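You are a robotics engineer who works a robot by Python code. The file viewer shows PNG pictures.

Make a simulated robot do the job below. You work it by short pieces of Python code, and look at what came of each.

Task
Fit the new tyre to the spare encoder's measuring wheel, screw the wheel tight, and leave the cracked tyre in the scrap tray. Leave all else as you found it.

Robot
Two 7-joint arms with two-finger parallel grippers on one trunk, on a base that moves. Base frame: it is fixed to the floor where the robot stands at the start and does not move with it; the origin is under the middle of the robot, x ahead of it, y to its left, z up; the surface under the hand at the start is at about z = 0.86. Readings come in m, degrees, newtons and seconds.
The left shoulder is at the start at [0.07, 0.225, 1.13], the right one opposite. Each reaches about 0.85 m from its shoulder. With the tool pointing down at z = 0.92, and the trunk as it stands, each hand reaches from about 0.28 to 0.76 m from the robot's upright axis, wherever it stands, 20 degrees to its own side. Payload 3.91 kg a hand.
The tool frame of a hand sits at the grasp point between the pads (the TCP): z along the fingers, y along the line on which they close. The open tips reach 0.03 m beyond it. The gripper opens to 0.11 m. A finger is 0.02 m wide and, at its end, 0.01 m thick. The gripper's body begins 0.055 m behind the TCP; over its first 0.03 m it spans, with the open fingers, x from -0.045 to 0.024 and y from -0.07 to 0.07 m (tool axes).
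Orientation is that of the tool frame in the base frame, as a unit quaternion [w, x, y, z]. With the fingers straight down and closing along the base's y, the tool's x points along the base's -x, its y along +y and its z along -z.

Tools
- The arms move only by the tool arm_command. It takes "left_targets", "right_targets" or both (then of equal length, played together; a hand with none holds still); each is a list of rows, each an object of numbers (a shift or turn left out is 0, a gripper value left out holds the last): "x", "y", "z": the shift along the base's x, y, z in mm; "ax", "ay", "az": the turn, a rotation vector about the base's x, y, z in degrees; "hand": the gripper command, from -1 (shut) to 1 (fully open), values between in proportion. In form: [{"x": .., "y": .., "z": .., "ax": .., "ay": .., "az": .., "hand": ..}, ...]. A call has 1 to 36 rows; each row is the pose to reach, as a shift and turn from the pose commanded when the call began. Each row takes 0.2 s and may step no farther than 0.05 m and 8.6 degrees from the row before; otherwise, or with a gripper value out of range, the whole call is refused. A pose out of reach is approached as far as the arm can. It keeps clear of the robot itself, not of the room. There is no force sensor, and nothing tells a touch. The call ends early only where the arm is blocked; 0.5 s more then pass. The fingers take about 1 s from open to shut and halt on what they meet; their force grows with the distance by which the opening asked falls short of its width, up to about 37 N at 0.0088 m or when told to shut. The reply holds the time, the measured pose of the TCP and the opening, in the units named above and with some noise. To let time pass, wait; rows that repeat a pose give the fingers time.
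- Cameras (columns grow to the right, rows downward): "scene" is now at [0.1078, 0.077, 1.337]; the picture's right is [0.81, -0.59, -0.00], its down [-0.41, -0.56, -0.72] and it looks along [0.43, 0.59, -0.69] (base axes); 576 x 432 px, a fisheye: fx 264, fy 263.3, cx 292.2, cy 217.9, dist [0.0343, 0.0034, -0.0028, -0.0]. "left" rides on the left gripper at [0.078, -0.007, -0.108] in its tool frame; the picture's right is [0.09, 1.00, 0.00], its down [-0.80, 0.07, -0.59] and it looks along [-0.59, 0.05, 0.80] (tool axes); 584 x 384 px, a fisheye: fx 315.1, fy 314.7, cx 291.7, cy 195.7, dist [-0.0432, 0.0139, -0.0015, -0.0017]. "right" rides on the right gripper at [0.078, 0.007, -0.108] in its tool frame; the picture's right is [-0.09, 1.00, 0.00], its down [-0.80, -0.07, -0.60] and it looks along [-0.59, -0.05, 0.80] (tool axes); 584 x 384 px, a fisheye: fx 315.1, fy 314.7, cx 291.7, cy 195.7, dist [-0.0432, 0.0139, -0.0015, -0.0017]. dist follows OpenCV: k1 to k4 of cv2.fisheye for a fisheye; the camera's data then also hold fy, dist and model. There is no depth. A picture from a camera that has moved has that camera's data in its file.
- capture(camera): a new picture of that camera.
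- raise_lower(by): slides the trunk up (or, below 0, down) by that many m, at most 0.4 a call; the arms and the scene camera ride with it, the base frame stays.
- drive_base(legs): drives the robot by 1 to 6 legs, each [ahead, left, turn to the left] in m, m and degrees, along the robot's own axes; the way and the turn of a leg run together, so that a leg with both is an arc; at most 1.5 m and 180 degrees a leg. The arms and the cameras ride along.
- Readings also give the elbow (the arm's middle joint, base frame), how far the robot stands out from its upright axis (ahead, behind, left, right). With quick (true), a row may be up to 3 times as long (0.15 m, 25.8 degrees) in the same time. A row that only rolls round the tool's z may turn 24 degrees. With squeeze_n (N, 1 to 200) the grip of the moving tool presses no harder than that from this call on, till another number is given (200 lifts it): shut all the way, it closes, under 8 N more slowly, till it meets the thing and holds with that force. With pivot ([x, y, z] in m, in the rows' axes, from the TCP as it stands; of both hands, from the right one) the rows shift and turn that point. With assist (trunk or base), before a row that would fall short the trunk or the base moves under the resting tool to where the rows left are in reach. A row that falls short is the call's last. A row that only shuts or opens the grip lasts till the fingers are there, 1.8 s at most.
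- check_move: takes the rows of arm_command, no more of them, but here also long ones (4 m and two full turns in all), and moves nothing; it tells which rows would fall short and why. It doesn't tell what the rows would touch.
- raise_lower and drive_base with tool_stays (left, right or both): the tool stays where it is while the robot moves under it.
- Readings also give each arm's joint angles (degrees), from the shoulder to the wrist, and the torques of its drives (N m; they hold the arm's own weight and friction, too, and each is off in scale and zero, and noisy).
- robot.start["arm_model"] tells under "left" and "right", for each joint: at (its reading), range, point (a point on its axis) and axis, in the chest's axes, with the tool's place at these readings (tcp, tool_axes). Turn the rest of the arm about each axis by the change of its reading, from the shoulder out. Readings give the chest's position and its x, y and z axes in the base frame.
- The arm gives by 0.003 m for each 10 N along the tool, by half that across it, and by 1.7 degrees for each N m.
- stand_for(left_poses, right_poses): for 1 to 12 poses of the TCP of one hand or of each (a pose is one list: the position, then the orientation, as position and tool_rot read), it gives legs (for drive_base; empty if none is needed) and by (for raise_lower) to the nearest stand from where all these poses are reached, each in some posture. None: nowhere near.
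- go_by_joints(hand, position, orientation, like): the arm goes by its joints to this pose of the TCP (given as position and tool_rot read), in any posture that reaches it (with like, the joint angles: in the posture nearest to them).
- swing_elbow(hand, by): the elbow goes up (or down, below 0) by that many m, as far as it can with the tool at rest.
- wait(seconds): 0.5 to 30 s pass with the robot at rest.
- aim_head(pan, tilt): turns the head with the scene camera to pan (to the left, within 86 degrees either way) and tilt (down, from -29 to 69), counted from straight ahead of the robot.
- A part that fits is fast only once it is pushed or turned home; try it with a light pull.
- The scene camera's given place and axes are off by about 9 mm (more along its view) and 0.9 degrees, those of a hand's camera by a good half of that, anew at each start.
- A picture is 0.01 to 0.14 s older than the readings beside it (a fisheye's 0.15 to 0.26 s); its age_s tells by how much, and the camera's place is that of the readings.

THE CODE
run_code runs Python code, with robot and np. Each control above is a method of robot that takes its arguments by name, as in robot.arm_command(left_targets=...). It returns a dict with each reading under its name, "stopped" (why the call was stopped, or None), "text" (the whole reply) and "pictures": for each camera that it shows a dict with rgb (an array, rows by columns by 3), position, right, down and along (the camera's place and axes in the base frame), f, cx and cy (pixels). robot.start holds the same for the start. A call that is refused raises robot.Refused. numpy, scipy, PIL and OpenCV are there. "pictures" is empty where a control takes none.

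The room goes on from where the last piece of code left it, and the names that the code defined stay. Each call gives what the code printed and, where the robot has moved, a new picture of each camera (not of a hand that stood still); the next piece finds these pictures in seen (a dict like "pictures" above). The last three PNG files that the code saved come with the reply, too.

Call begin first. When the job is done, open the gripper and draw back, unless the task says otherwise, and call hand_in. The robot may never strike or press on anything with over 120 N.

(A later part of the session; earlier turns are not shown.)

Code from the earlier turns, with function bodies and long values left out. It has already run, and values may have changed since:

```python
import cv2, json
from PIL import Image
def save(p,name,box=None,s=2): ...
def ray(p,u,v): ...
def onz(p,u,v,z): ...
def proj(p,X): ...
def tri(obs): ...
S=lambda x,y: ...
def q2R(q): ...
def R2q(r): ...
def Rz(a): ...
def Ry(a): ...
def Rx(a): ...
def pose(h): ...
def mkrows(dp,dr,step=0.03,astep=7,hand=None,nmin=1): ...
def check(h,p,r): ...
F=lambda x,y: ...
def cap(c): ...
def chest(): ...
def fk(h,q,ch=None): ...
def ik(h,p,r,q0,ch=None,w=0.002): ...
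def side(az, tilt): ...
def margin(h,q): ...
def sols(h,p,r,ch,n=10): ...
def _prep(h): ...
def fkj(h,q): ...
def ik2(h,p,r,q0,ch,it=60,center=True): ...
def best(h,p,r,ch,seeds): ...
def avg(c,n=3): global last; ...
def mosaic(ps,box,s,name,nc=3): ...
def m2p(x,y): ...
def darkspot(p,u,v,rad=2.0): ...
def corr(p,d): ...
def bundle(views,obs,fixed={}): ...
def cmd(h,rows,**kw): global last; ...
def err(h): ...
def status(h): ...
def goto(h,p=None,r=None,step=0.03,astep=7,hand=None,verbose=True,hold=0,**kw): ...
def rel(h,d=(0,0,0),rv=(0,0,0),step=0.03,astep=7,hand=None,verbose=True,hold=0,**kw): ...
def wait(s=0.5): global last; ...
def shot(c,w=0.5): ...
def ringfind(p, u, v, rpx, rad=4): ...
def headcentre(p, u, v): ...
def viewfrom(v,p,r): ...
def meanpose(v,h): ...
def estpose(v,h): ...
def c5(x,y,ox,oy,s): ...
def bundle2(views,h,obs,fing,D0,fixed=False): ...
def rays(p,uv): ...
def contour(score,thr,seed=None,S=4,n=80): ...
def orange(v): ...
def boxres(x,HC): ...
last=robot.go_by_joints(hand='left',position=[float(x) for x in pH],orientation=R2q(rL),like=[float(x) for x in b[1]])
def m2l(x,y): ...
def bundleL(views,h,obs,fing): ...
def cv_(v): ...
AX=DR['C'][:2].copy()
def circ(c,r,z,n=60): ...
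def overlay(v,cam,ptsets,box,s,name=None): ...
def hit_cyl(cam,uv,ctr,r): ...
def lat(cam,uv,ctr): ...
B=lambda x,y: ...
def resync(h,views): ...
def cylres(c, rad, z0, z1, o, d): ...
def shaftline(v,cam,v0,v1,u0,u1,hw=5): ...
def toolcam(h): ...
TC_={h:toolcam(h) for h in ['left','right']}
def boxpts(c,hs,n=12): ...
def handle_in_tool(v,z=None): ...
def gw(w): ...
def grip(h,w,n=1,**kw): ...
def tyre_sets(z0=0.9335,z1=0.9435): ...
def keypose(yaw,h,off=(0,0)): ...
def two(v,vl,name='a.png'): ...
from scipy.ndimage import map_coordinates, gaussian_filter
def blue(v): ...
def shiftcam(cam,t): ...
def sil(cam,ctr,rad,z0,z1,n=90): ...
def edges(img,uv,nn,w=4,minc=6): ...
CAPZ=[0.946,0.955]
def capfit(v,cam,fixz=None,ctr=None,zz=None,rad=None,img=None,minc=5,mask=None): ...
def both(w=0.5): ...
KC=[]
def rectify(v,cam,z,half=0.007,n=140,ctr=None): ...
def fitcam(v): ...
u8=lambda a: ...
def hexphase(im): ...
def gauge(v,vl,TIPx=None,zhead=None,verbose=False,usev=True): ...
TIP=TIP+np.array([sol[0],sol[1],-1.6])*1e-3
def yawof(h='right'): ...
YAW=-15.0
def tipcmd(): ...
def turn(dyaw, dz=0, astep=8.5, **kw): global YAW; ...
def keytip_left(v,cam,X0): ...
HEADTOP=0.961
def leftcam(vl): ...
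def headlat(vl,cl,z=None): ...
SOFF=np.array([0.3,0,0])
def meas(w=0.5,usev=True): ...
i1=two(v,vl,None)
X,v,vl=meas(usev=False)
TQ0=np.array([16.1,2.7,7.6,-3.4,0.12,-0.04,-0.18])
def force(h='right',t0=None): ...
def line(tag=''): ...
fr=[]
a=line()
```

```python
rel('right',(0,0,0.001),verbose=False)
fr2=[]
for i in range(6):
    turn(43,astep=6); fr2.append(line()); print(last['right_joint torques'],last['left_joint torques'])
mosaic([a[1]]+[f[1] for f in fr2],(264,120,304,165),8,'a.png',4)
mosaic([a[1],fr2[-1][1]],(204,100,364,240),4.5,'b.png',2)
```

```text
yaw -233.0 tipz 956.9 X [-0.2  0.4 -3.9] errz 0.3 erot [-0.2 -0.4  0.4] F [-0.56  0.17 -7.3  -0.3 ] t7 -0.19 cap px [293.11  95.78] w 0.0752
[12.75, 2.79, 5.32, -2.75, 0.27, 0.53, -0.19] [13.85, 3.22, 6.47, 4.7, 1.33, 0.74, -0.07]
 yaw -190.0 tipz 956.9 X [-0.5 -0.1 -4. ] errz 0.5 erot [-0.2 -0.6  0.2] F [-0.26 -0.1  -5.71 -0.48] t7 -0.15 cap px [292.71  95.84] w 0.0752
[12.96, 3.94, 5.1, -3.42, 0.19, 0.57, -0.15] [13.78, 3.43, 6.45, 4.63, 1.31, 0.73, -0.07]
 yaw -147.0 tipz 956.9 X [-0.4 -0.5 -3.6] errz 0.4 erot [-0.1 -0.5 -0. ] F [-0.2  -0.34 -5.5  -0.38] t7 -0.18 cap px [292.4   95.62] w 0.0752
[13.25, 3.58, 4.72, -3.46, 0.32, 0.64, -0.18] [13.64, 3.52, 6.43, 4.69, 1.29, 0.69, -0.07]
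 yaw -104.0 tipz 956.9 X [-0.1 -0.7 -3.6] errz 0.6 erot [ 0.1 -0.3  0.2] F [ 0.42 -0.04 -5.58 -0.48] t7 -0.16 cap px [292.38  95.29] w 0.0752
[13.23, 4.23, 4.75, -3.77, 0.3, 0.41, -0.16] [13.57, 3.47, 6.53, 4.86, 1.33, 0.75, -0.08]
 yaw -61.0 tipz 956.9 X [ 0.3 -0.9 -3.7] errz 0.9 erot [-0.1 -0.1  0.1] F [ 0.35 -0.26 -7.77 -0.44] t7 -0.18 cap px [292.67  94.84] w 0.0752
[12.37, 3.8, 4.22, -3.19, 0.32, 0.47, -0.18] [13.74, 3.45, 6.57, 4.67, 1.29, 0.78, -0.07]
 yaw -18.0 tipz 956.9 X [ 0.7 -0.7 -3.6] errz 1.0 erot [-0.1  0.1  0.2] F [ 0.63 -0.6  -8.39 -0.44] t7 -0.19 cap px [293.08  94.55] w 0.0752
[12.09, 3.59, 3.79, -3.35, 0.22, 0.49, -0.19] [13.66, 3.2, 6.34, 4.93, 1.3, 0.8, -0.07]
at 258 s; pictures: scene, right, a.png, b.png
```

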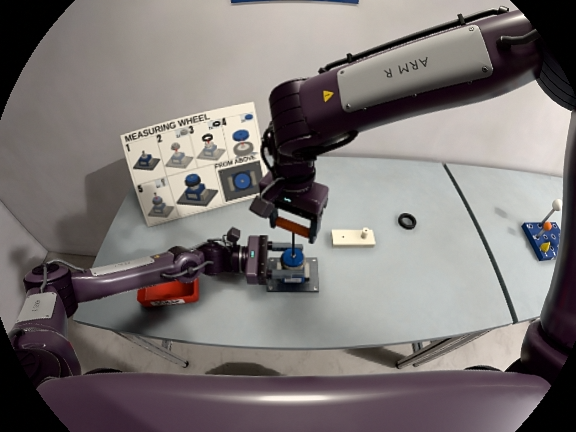

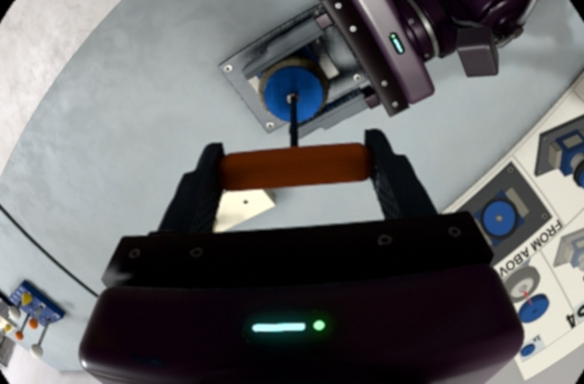

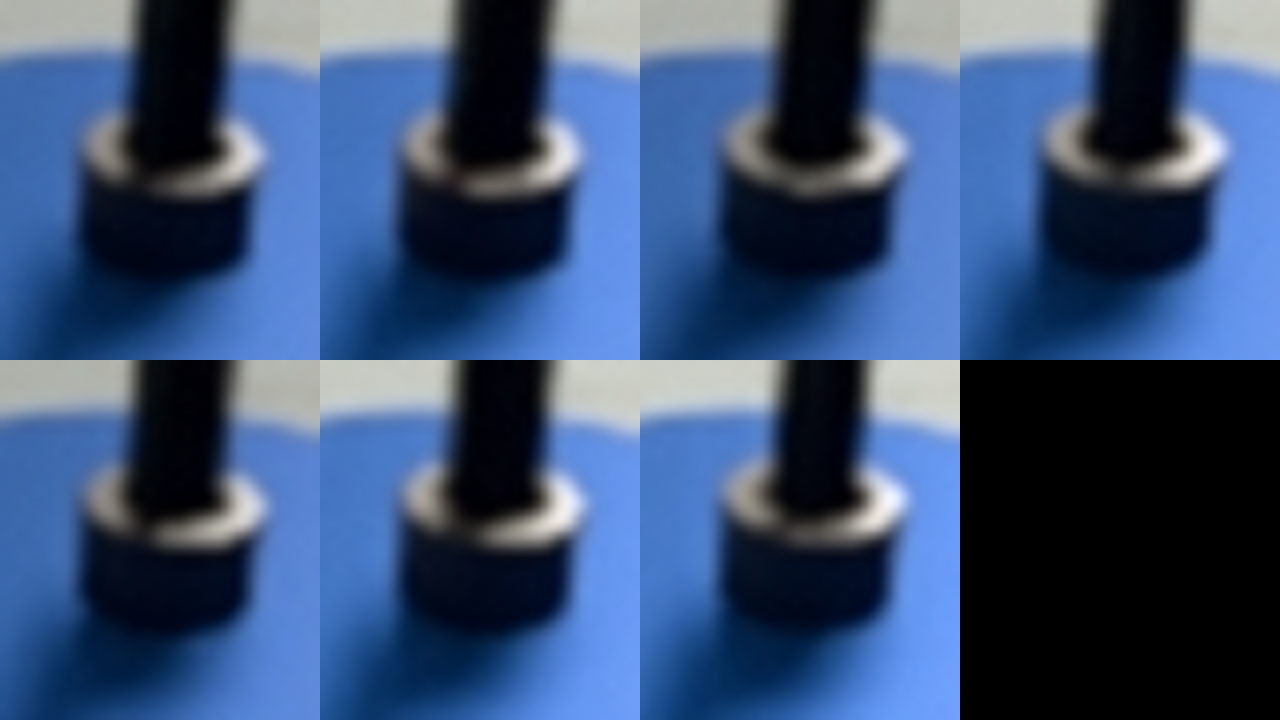

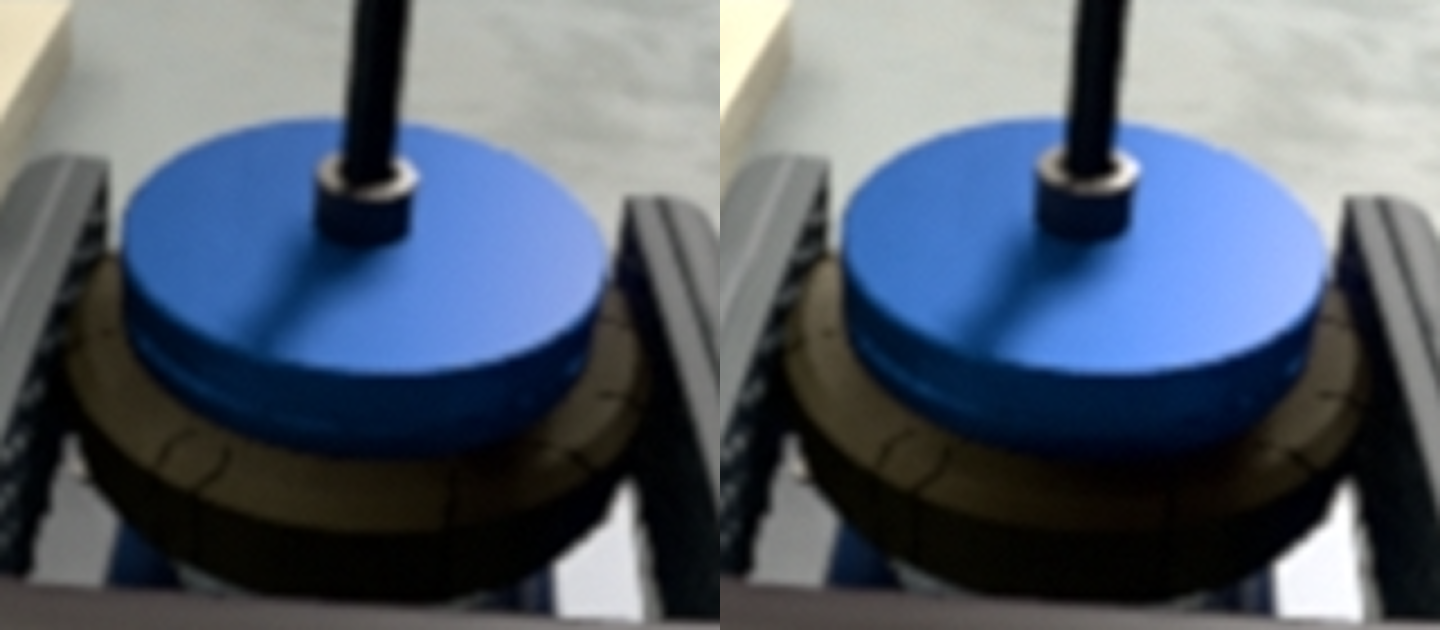

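```python
def headrise(vl):
    cl=leftcam(vl); g=gaussian_filter(vl['rgbf'][...,0],0.5)
    dv=np.r_[AX,0]-cl['position'];dv[2]=0;dv/=np.linalg.norm(dv); lt=np.array([dv[1],-dv[0],0])
    zs=np.arange(0.957,0.985,0.0001); c=np.r_[AX+SOFF[:2]*1e-3,0]
    sc=[]
    for z in zs:
        a=np.radians(np.r_[-105:-30:8,33:108:8]); ring=lambda r:c+[0,0,z]+r*(np.outer(np.sin(a),lt)-np.outer(np.cos(a),dv))
        uv=proj(cl,ring(0.0038)); sc.append(map_coordinates(g,[uv[:,1],uv[:,0]],order=1).mean())
    sc=np.array(sc); k=np.argmax(sc*(zs<HEADTOP+0.0025)); w=np.clip(sc-0.85*sc[k],0,None)*(np.abs(zs-zs[k])<0.001)
    return (w@zs/w.sum()-0.961)*1e3
print([round(headrise(x[2]),2) for x in KC[:5]],[round(headrise(x[1]),2) for x in fr+fr2])
rel('right',(0,0,0.008),step=0.002,verbose=False); v,vl=line('up'); print(headrise(vl)); i1=two(v,vl,None)
rel('right',(0,0,0.002),verbose=False)
turn(-303); 
X,v,vl=meas(); print(X,tipcmd(),headrise(vl))
Image.fromarray(np.vstack([i1[100:560],two(v,vl,None)[100:560]])).save('a.png')
```

```text
[np.float64(0.15), np.float64(0.19), np.float64(0.18), np.float64(0.19), np.float64(0.18)] [np.float64(0.33), np.float64(0.34), np.float64(0.41), np.float64(0.36), np.float64(0.37), np.float64(0.42), np.float64(0.44), np.float64(0.47), np.float64(0.6), np.float64(0.6), np.float64(0.68), np.float64(0.9), np.float64(0.99), np.float64(1.16)]
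up yaw -18.0 tipz 964.9 X [-1.1 -1.   3.1] errz -1.1 erot [-0.2  0.4  0.2] F [ 2.26 -0.56 -2.94 -0.45] t7 -0.18 cap px [294.29  93.57] w 0.0752
1.1161808105507598
[-1.7284 -1.2233  6.308 ] [0.3379 0.444  0.9669] 1.1473979628656705
at 268 s; pictures: scene, right, a.png
```

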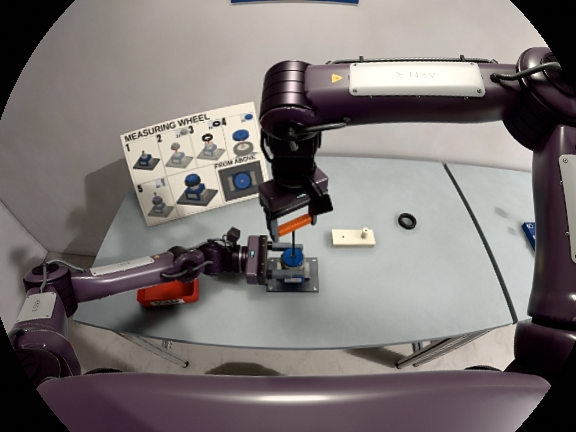

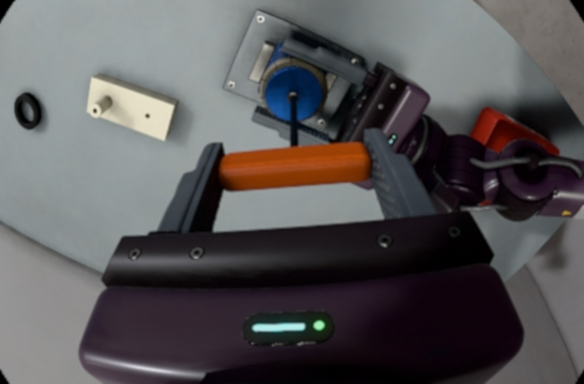

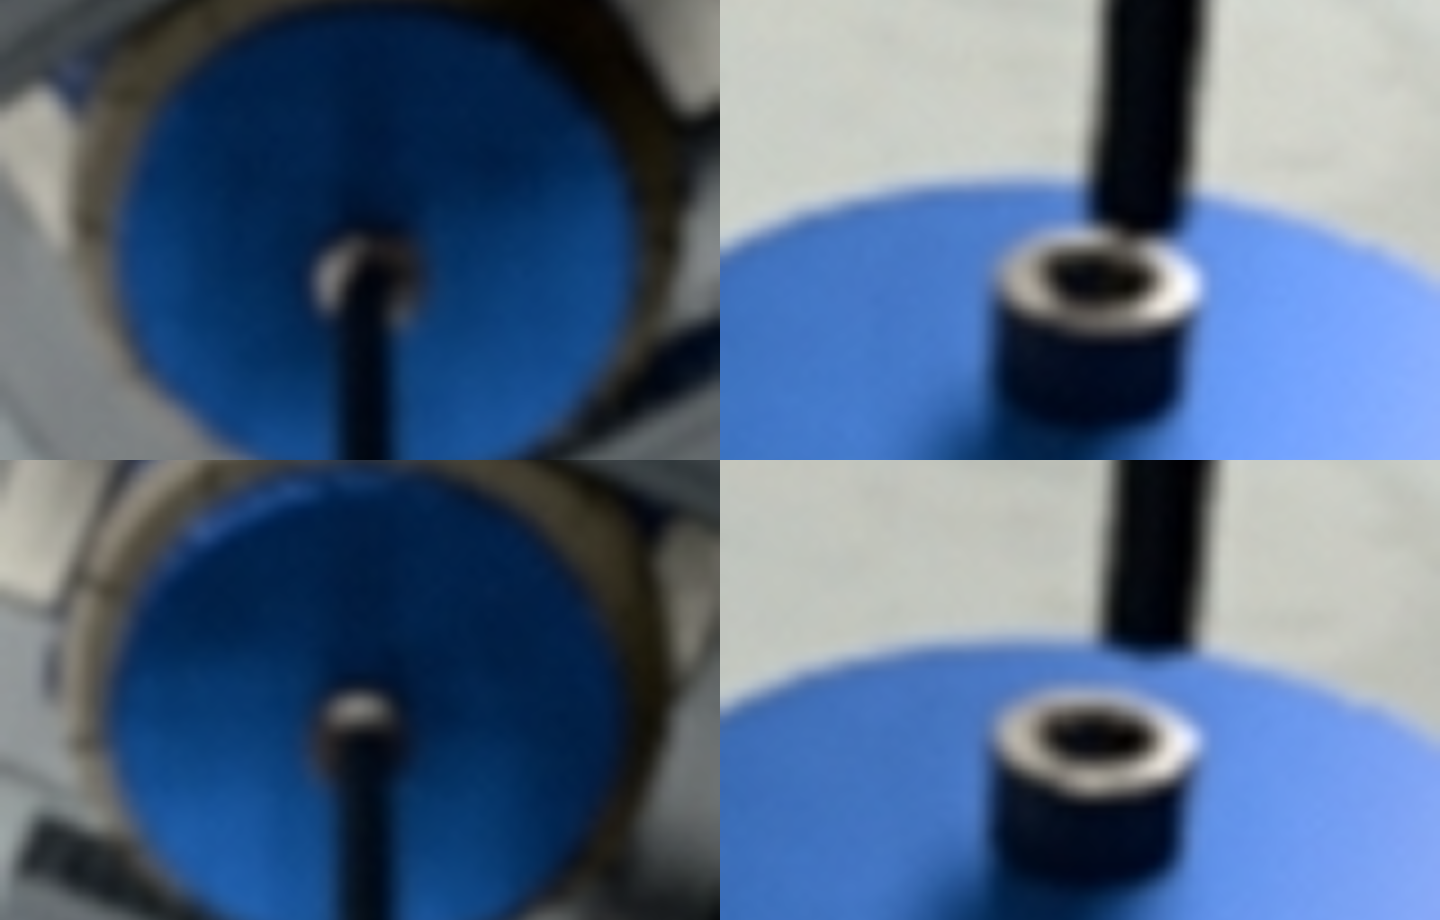

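```python
NOM=np.array([0.3391,0.4444])
def tipto(z,xy=None,step=0.002):
    t=tipcmd(); d=np.array([0,0,z-t[2]])
    if xy is not None: d[:2]=xy-t[:2]
    rel('right',d,step=step,verbose=False)
def centre(tol=0.55,n=5):
    for i in range(n+1):
        X,v,vl=meas(usev=False); print('  c',X.round(2),end='')
        if np.hypot(*X[:2])<tol or i==n: break
        rel('right',(-X[0]*0.6e-3,-X[1]*0.6e-3,0),verbose=False)
    print(); return X,v,vl
RISE=1.15; HEADTOP=0.961+(RISE-0.17)*1e-3
def stroke(dyaw,n=3):
    global RISE,HEADTOP
    tipto(HEADTOP+0.0025,NOM); centre()
    tipto(HEADTOP-0.004,step=0.0015); line('in')
    tipto(tipcmd()[2],NOM); out=[]
    for d in [np.sign(dyaw)*30]+[(dyaw-np.sign(dyaw)*30)/n]*n:
        turn(d,dz=d/360*0.001,astep=6); v,vl=line(); RISE=headrise(vl); HEADTOP=0.961+(RISE-0.17)*1e-3; print('   rise',round(RISE,2)); out.append((v,vl))
    return out
def rewind(dyaw):
    tipto(HEADTOP+0.006); turn(dyaw/2);turn(dyaw/2)
o=stroke(303); two(*o[-1]);
```

```text
c [-0.24 -0.86  2.8 ]  c [-0.02  0.13  1.93]
in yaw -321.0 tipz 958.0 X [ 0.4 -0.  -3.3] errz -0.2 erot [-0.1  0.1  0.2] F [-1.16 -1.25 -1.3  -0.01] t7 -0.18 cap px [293.48  95.41] w 0.0752
 yaw -291.0 tipz 958.1 X [ 0.2  0.2 -2.9] errz 0.1 erot [-0.  -0.2  0.2] F [-0.79  0.11 -3.93 -0.16] t7 -0.13 cap px [293.46  95.56] w 0.0752
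   rise 1.21
 yaw -200.0 tipz 958.3 X [-0.4  0.  -2.9] errz -0.5 erot [ 0.1 -0.4  0.3] F [-0.44 -0.31 -4.79 -0.37] t7 -0.17 cap px [292.88  95.42] w 0.0752
   rise 1.44
 yaw -109.0 tipz 958.6 X [-0.1 -0.6 -2.9] errz -0.9 erot [ 0.1 -0.1  0. ] F [ 1.08 -0.37 -5.99 -0.42] t7 -0.13 cap px [292.37  95.14] w 0.0752
   rise 1.7
 yaw -18.0 tipz 958.8 X [ 0.6 -0.7 -2.7] errz 0.3 erot [ 0.2 -0.  -0.1] F [ 1.21 -0.31 -3.41 -0.47] t7 -0.16 cap px [293.26  94.47] w 0.0752
   rise 1.99
at 287 s; pictures: scene, right, a.png
```

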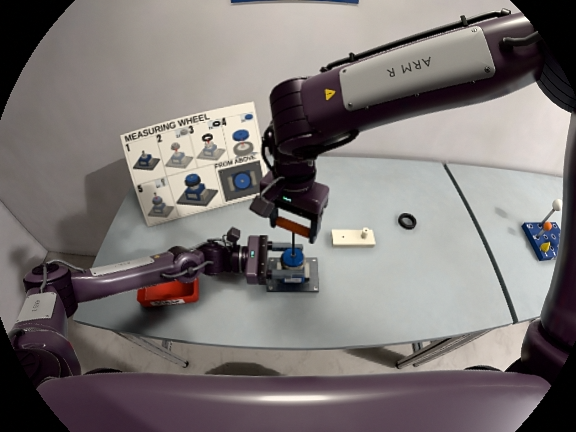

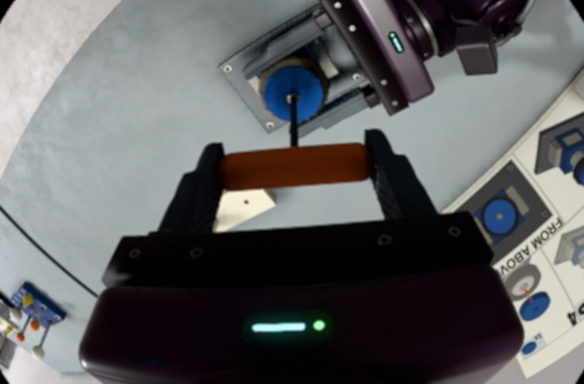

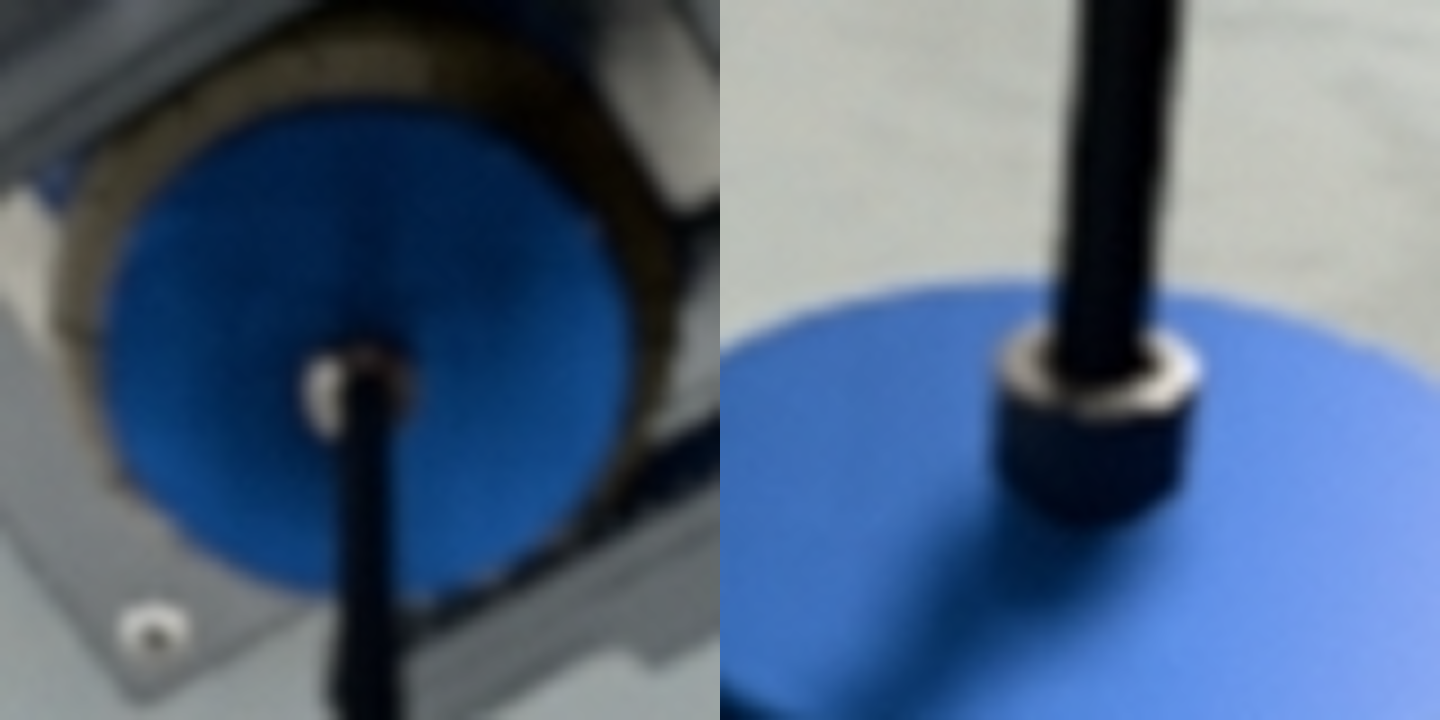

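```python
ims=[]
for k in range(2):
    r0=RISE; rewind(-303); o=stroke(303); ims.append(two(*o[-1],None)[100:600])
    if RISE-r0<0.6: break
Image.fromarray(np.vstack(ims)).save('a.png')
```

```text
c [-0.49  0.04  3.75]
in yaw -321.0 tipz 958.8 X [ 0.7  0.2 -2.8] errz -1.4 erot [-0.1  0.1  0.5] F [-1.2  -0.21 -2.2   0.04] t7 -0.18 cap px [293.5   94.76] w 0.0752
 yaw -291.0 tipz 958.9 X [ 0.3  0.2 -2.2] errz -1.4 erot [-0.1 -0.2  0.3] F [-0.73 -0.02 -3.94 -0.17] t7 -0.12 cap px [293.51  95.17] w 0.0752
   rise 1.98
 yaw -200.0 tipz 959.2 X [-0.3 -0.  -1.8] errz -0.2 erot [ 0.2 -0.2  0.3] F [-0.33 -1.66 -5.   -0.31] t7 -0.18 cap px [292.87  95.04] w 0.0752
   rise 2.21
 yaw -109.0 tipz 959.4 X [-0.  -0.4 -1.4] errz 0.1 erot [0.2 0.1 0. ] F [ 1.33 -0.48 -5.32 -0.42] t7 -0.16 cap px [292.4   94.72] w 0.0752
   rise 2.52
 yaw -18.0 tipz 959.7 X [ 0.6 -0.7 -1.6] errz 0.0 erot [-0.  -0.1  0.1] F [ 1.02 -0.19 -3.1  -0.58] t7 -0.14 cap px [293.21  93.99] w 0.0752
   rise 2.81
  c [ 0.09 -0.76  4.2 ]  c [-0.54 -0.96  4.86]  c [-0.37  0.07  4.53]
in yaw -321.0 tipz 959.6 X [ 0.4  0.1 -1.3] errz -0.2 erot [-0.2  0.3  0. ] F [ 0.3   0.96 -3.19  0.03] t7 -0.19 cap px [293.34  94.47] w 0.0752
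 yaw -291.0 tipz 959.7 X [ 0.4  0.5 -1.7] errz -0.9 erot [-0.3 -0.2  0.1] F [-1.67  0.03 -3.21 -0.17] t7 -0.14 cap px [293.41  94.7 ] w 0.0752
   rise 2.83
 yaw -200.0 tipz 960.0 X [-0.3  0.1 -0.8] errz 1.0 erot [-0.  -0.1 -0. ] F [ 1.97 -0.08 -2.73 -0.42] t7 -0.16 cap px [293.02  94.67] w 0.0752
   rise 2.97
 yaw -109.0 tipz 960.2 X [-0.1 -0.5  0.5] errz -0.2 erot [ 0.1 -0.2 -0.1] F [ 0.04 -0.45 -5.38 -0.43] t7 -0.15 cap px [292.38  94.01] w 0.0752
   rise 3.26
 yaw -18.0 tipz 960.5 X [ 0.6 -0.7 -0.9] errz 0.3 erot [ 0.3 -0.2  0.2] F [ 0.97  0.42 -5.63 -0.43] t7 -0.18 cap px [293.19  93.76] w 0.0752
   rise 3.51
at 343 s; pictures: scene, a.png
```

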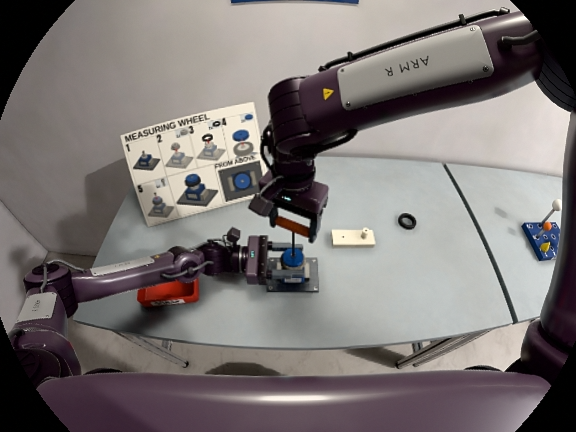

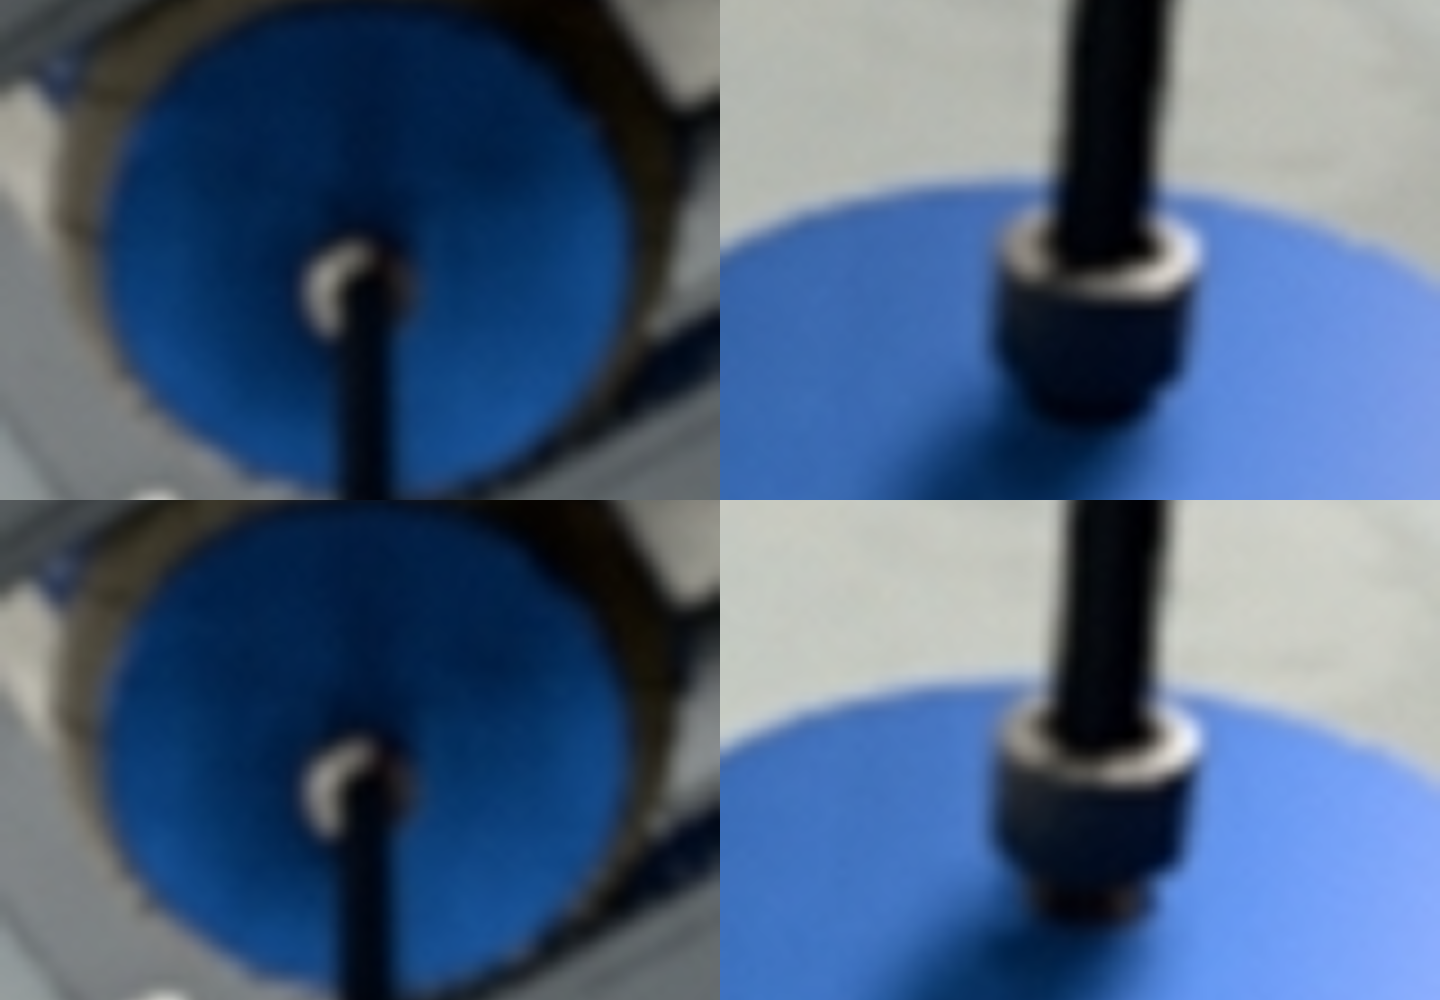

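```python
ims=[]
for k in range(2):
    r0=RISE; rewind(-303); o=stroke(303); ims.append(two(*o[-1],None)[50:550])
    if RISE-r0<0.55: break
Image.fromarray(np.vstack(ims)).save('a.png')
```

```text
c [-0.69 -0.14  5.63]  c [-0.36 -0.38  5.89]
in yaw -321.0 tipz 960.3 X [ 0.5 -0.  -0.6] errz 1.1 erot [-0.3  0.1  0.2] F [ 0.05 -0.14  0.54  0.06] t7 -0.19 cap px [293.56  94.29] w 0.0752
 yaw -291.0 tipz 960.4 X [ 0.3  0.3 -0.6] errz 0.8 erot [-0.2 -0.3 -0.2] F [-0.57  0.13 -3.26 -0.15] t7 -0.14 cap px [293.46  94.54] w 0.0752
   rise 3.64
 yaw -200.0 tipz 960.7 X [-0.3  0.1 -0.3] errz -0.4 erot [ 0.1 -0.4 -0. ] F [ 0.4  -0.07 -5.34 -0.41] t7 -0.13 cap px [293.    94.44] w 0.0752
   rise 3.94
 yaw -109.0 tipz 960.9 X [-0.2 -0.6  1. ] errz 0.3 erot [ 0.1 -0.2  0. ] F [ 1.08 -0.24 -3.21 -0.43] t7 -0.17 cap px [292.44  93.67] w 0.0752
   rise 4.25
 yaw -18.0 tipz 961.2 X [ 0.3 -0.4  0.2] errz 0.5 erot [0.1 0.2 0.2] F [ 2.27 -0.32 -3.45 -0.49] t7 -0.14 cap px [292.89  93.56] w 0.0752
   rise 4.03
at 370 s; pictures: scene, a.png
```

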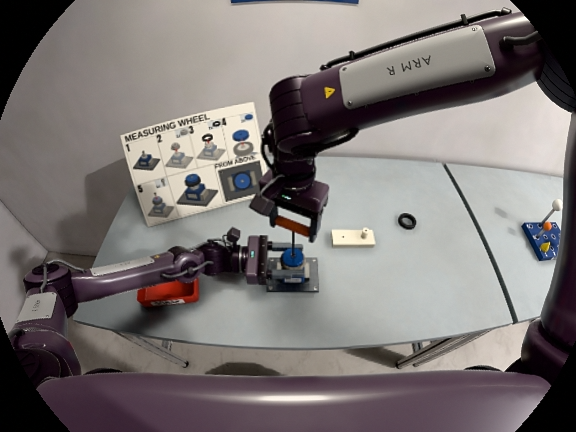

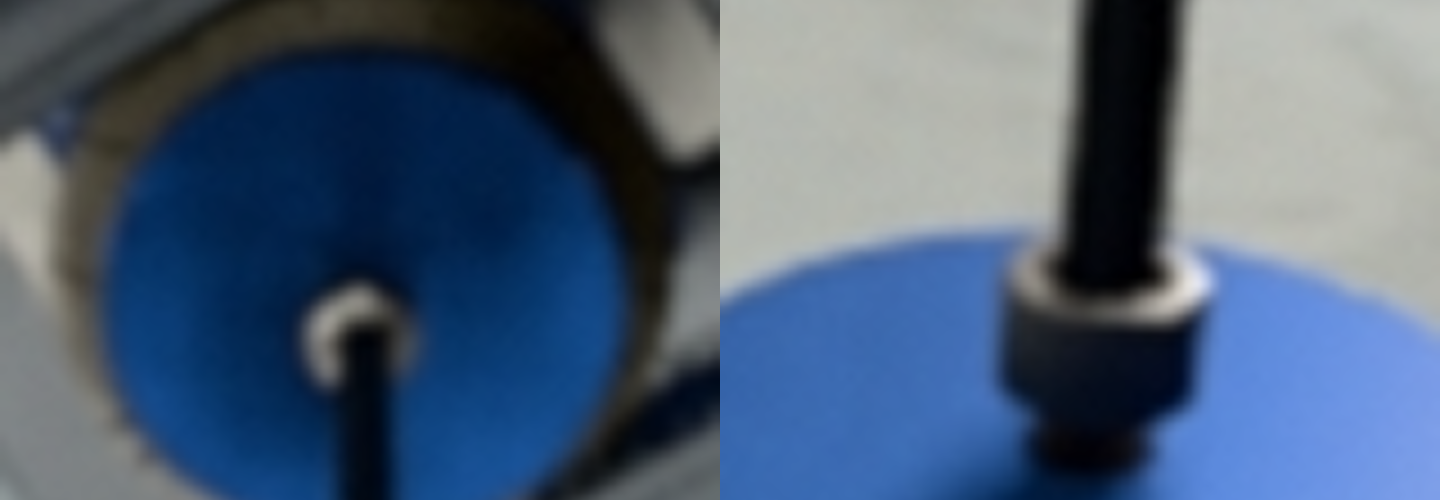

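```python
rel('right',(0,0,0.005),step=0.002,verbose=False); a=both(); print(headrise(a[1]),headlat(a[1],leftcam(a[1])))
rel('right',(0,0,0.005),step=0.002,verbose=False); b=both(); print(headrise(b[1]),headlat(b[1],leftcam(b[1])))
Image.fromarray(np.vstack([two(*a,None)[0:550],two(*b,None)[0:550]])).save('a.png')
```

```text
4.10864973198688 (np.float64(-0.30396419010745984), np.float64(22.236066475355376))
3.9856947730371184 (np.float64(-0.22932563008119664), np.float64(22.238613381360967))
at 373 s; pictures: scene, right, a.png
```

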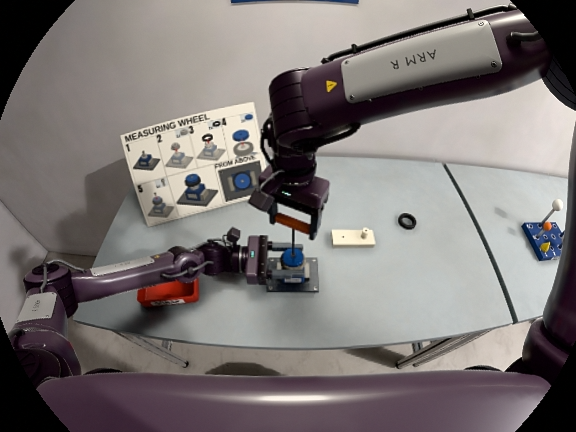

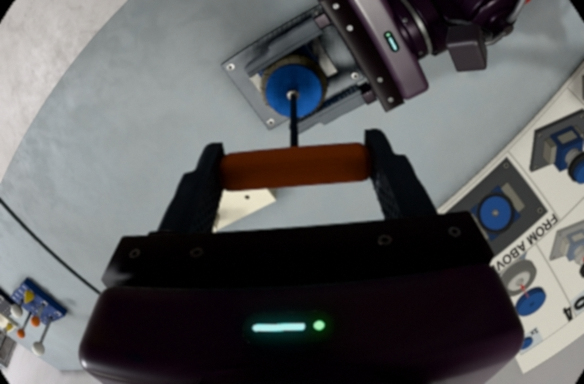

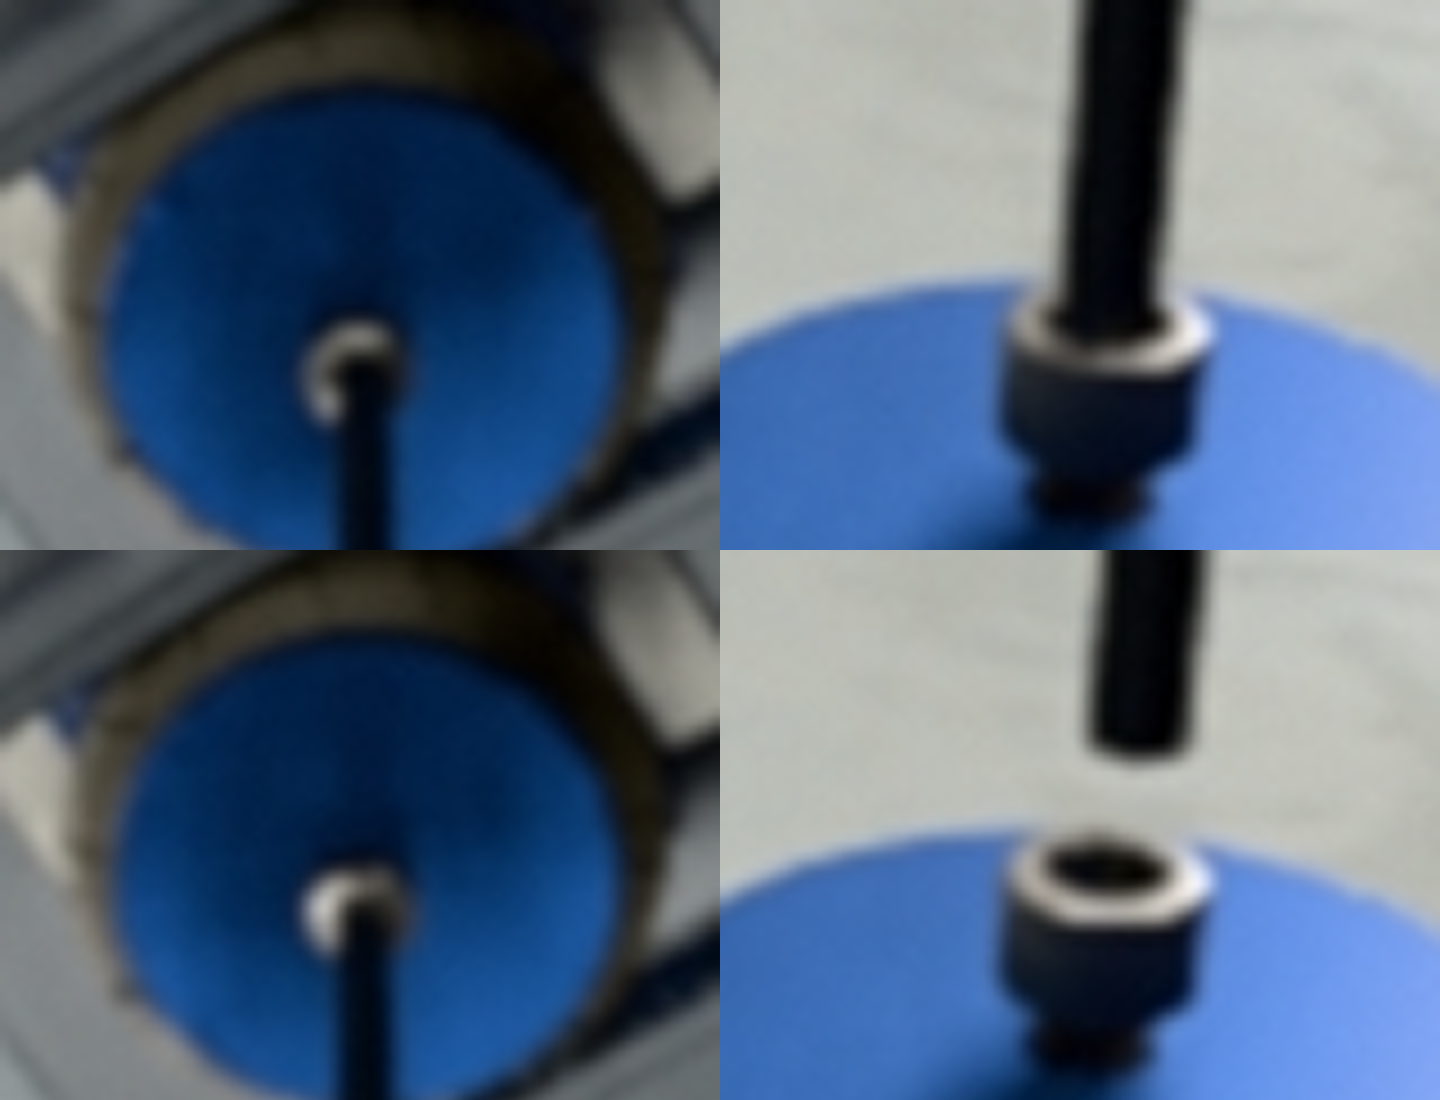

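```python
NOM0=NOM.copy(); SOFF0=SOFF.copy()
NOM=NOM0+[-0.0004,0.0002]; SOFF=SOFF0+[-0.3,0,0]
rewind(-183); o=stroke(183); 
tipto(HEADTOP+0.007); b=both(); print(headrise(b[1]),headlat(b[1],leftcam(b[1])))
Image.fromarray(np.vstack([two(*o[-1],None)[0:550],two(*b,None)[0:550]])).save('a.png')
```

```text
c [-0.51  0.38  6.32]  c [-0.07 -0.54  6.21]
in yaw -201.0 tipz 960.9 X [-0.3  0.2  0. ] errz -0.7 erot [-0.2 -0.1  0.3] F [ 0.6  -0.36 -2.49 -0.07] t7 -0.18 cap px [292.88  94.03] w 0.0752
 yaw -171.0 tipz 960.9 X [-0.2  0.   0.3] errz -0.2 erot [0.  0.  0.1] F [ 0.66  0.68 -3.25 -0.12] t7 -0.16 cap px [292.97  94.12] w 0.0752
   rise 3.92
 yaw -120.0 tipz 961.1 X [-0.5 -0.6  0.4] errz 0.7 erot [ 0.1 -0.1  0.3] F [ 0.15  0.12 -1.69 -0.31] t7 -0.15 cap px [292.92  93.47] w 0.0752
   rise 4.54
 yaw -69.0 tipz 961.2 X [-0.1 -0.9  0.1] errz 0.2 erot [0.  0.  0.1] F [ 0.77  0.89 -5.03 -0.43] t7 -0.13 cap px [293.4   93.64] w 0.0752
   rise 3.95
 yaw -18.0 tipz 961.4 X [ 0.4 -0.5 -0.3] errz -0.5 erot [-0.2  0.1  0.2] F [ 1.1   0.86 -3.98 -0.52] t7 -0.15 cap px [293.15  93.8 ] w 0.0752
   rise 4.13
4.2412909899327556 (np.float64(-0.9472683643301328), np.float64(21.88429982960224))
at 395 s; pictures: scene, a.png
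```

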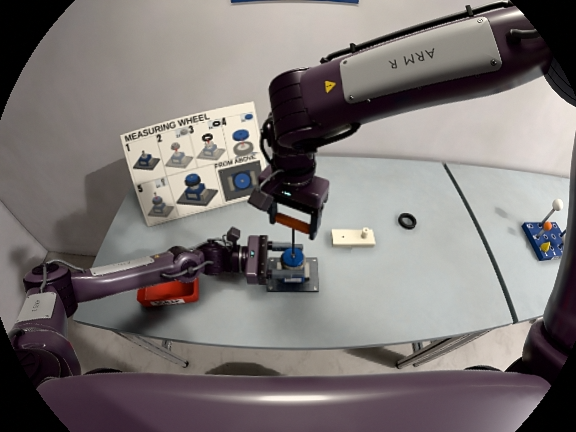

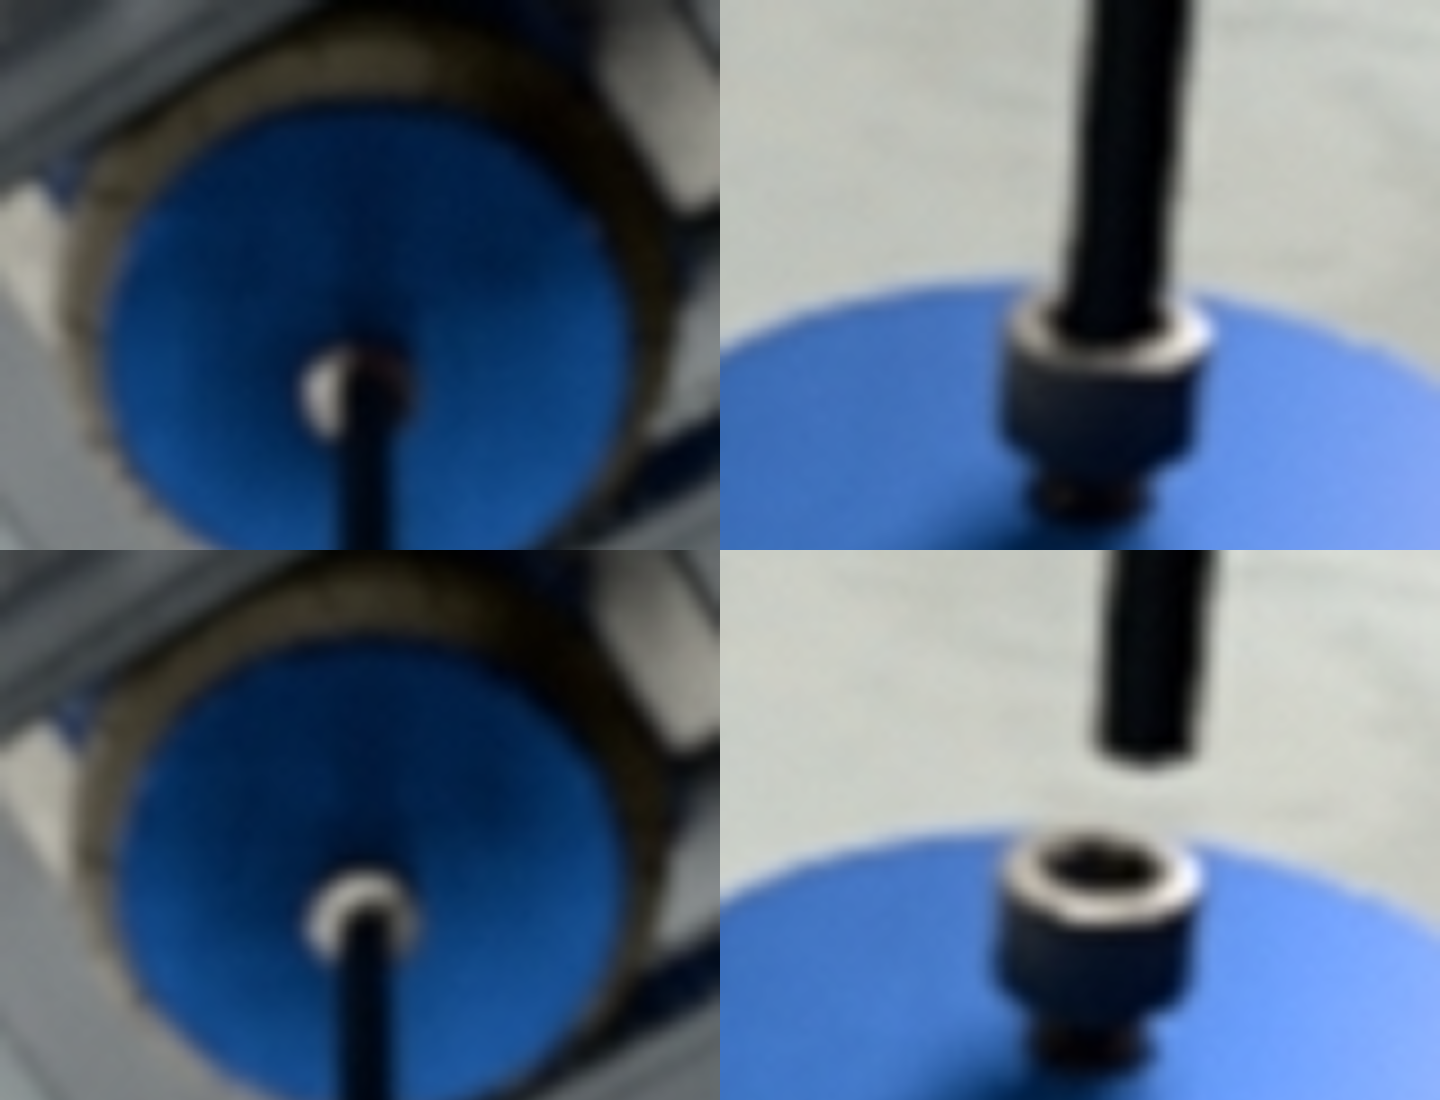

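```python
NOM=NOM0.copy(); SOFF=SOFF0.copy()
tipto(1.0,step=0.01); turn(-171.6-YAW); status('right')
SL=np.array([0.4772,0.2624,0.909])
t=tipcmd(); rel('right',np.r_[SL[:2]-t[:2],0],step=0.025)
tipto(0.925,step=0.015)
v,vl=both()
def sleeve_view(v,vl,name='a.png'):
    a=cv2.resize(v['rgb'][65:125,263:323],None,fx=11,fy=11,interpolation=cv2.INTER_CUBIC)
    b=cv2.resize(vl['rgb'][50:110,163:223],None,fx=11,fy=11,interpolation=cv2.INTER_CUBIC)
    im=np.hstack([a,b])
    if name: Image.fromarray(im).save(name)
    return im
sleeve_view(v,vl); print(proj(TC_['right'],TIP),proj(cv_(v),SL),proj(leftcam(vl),SL),proj(leftcam(vl),tipcmd()))
```

```text
r t 399.8 cmd [0.3394 0.4445 1.1194] ypr [-171.6    0.     0. ] err [-1.5 -0.5 -0.1] [-0.2 -0.2 -0.1] w 0.0752 q [ 126   11 -111   98  -72   32   -4]
r t 402.4 cmd [0.4779 0.2623 1.1194] ypr [-171.6    0.     0. ] err [-1.7 -2.3  0.2] [-0.1 -0.2  0.1] w 0.0752 q [ 128   27 -130   85  -73   35  -38]
[[292.8795  96.95  ]] [[292.7643  91.2287]] [[190.6418  84.8928]] [[190.0182  71.4375]]
at 405 s; pictures: scene, right, a.png
```

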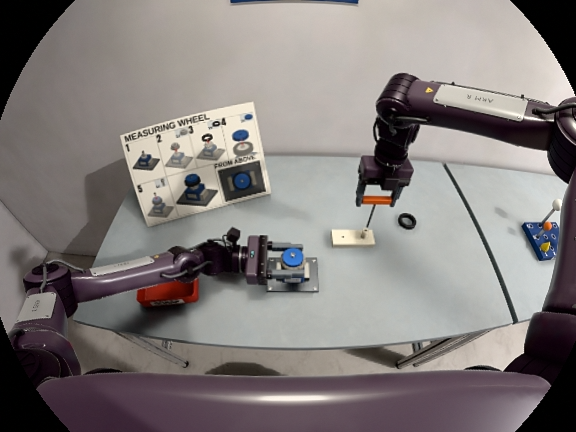

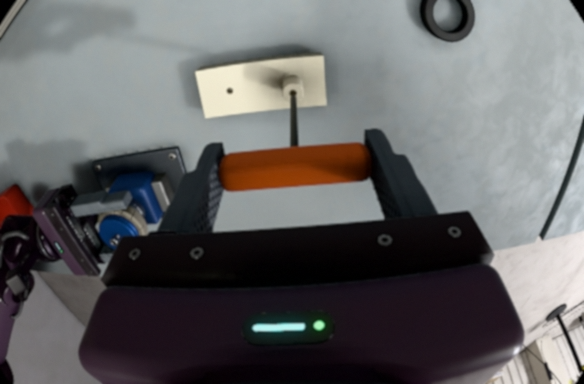

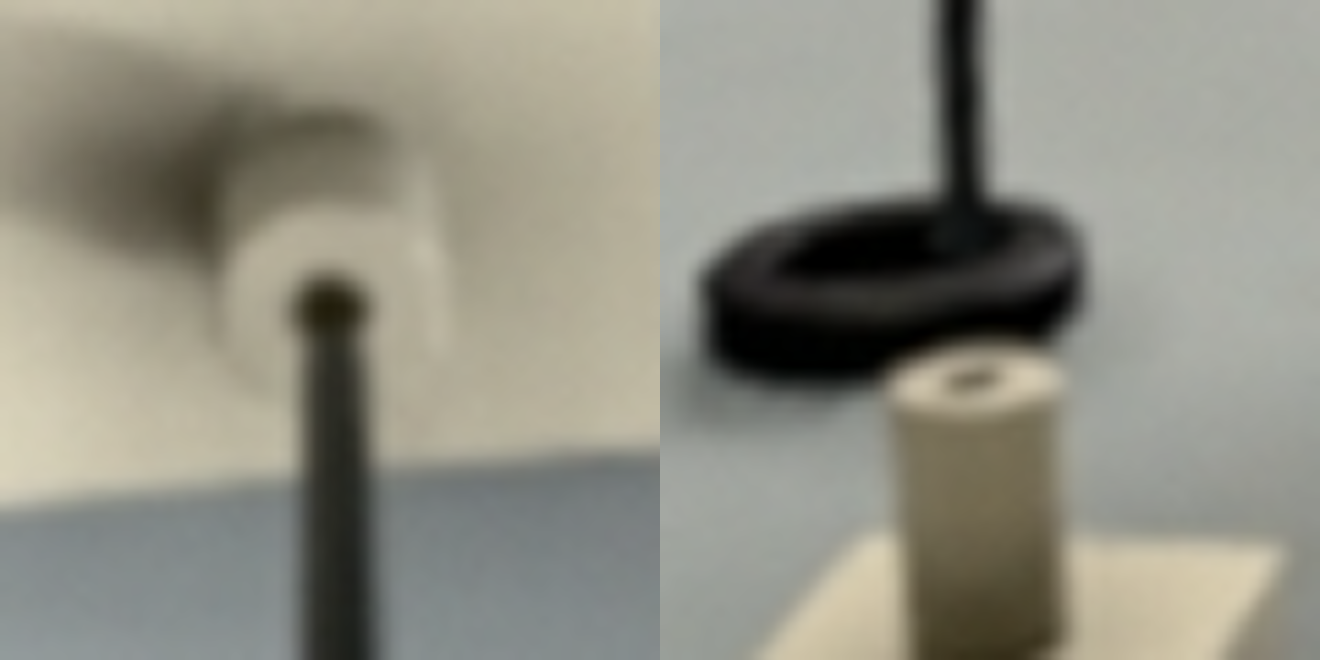

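```python
tipto(0.912,step=0.004); a=both(); TQ0=np.array(last['right_joint torques']); status('right')
tipto(0.906,step=0.0015); b=both(); status('right'); print(force())
Image.fromarray(np.vstack([sleeve_view(*a,None)[100:560],sleeve_view(*b,None)[100:560]])).save('a.png')
```

```text
r t 406.6 cmd [0.4779 0.2623 1.0314] ypr [-171.6    0.     0. ] err [-1.1 -0.7  0.3] [-0.1 -0.2  0.1] w 0.0752 q [ 118   29 -129   86  -67   25  -36]
r t 408.4 cmd [0.4779 0.2623 1.0254] ypr [-171.6    0.     0. ] err [-1.1 -0.5  0.6] [-0.1 -0.2  0.1] w 0.0752 q [ 117   29 -129   86  -66   25  -36]
[-0.1513 -0.4829  1.32   -0.0045]
at 408 s; pictures: scene, right, a.png
```

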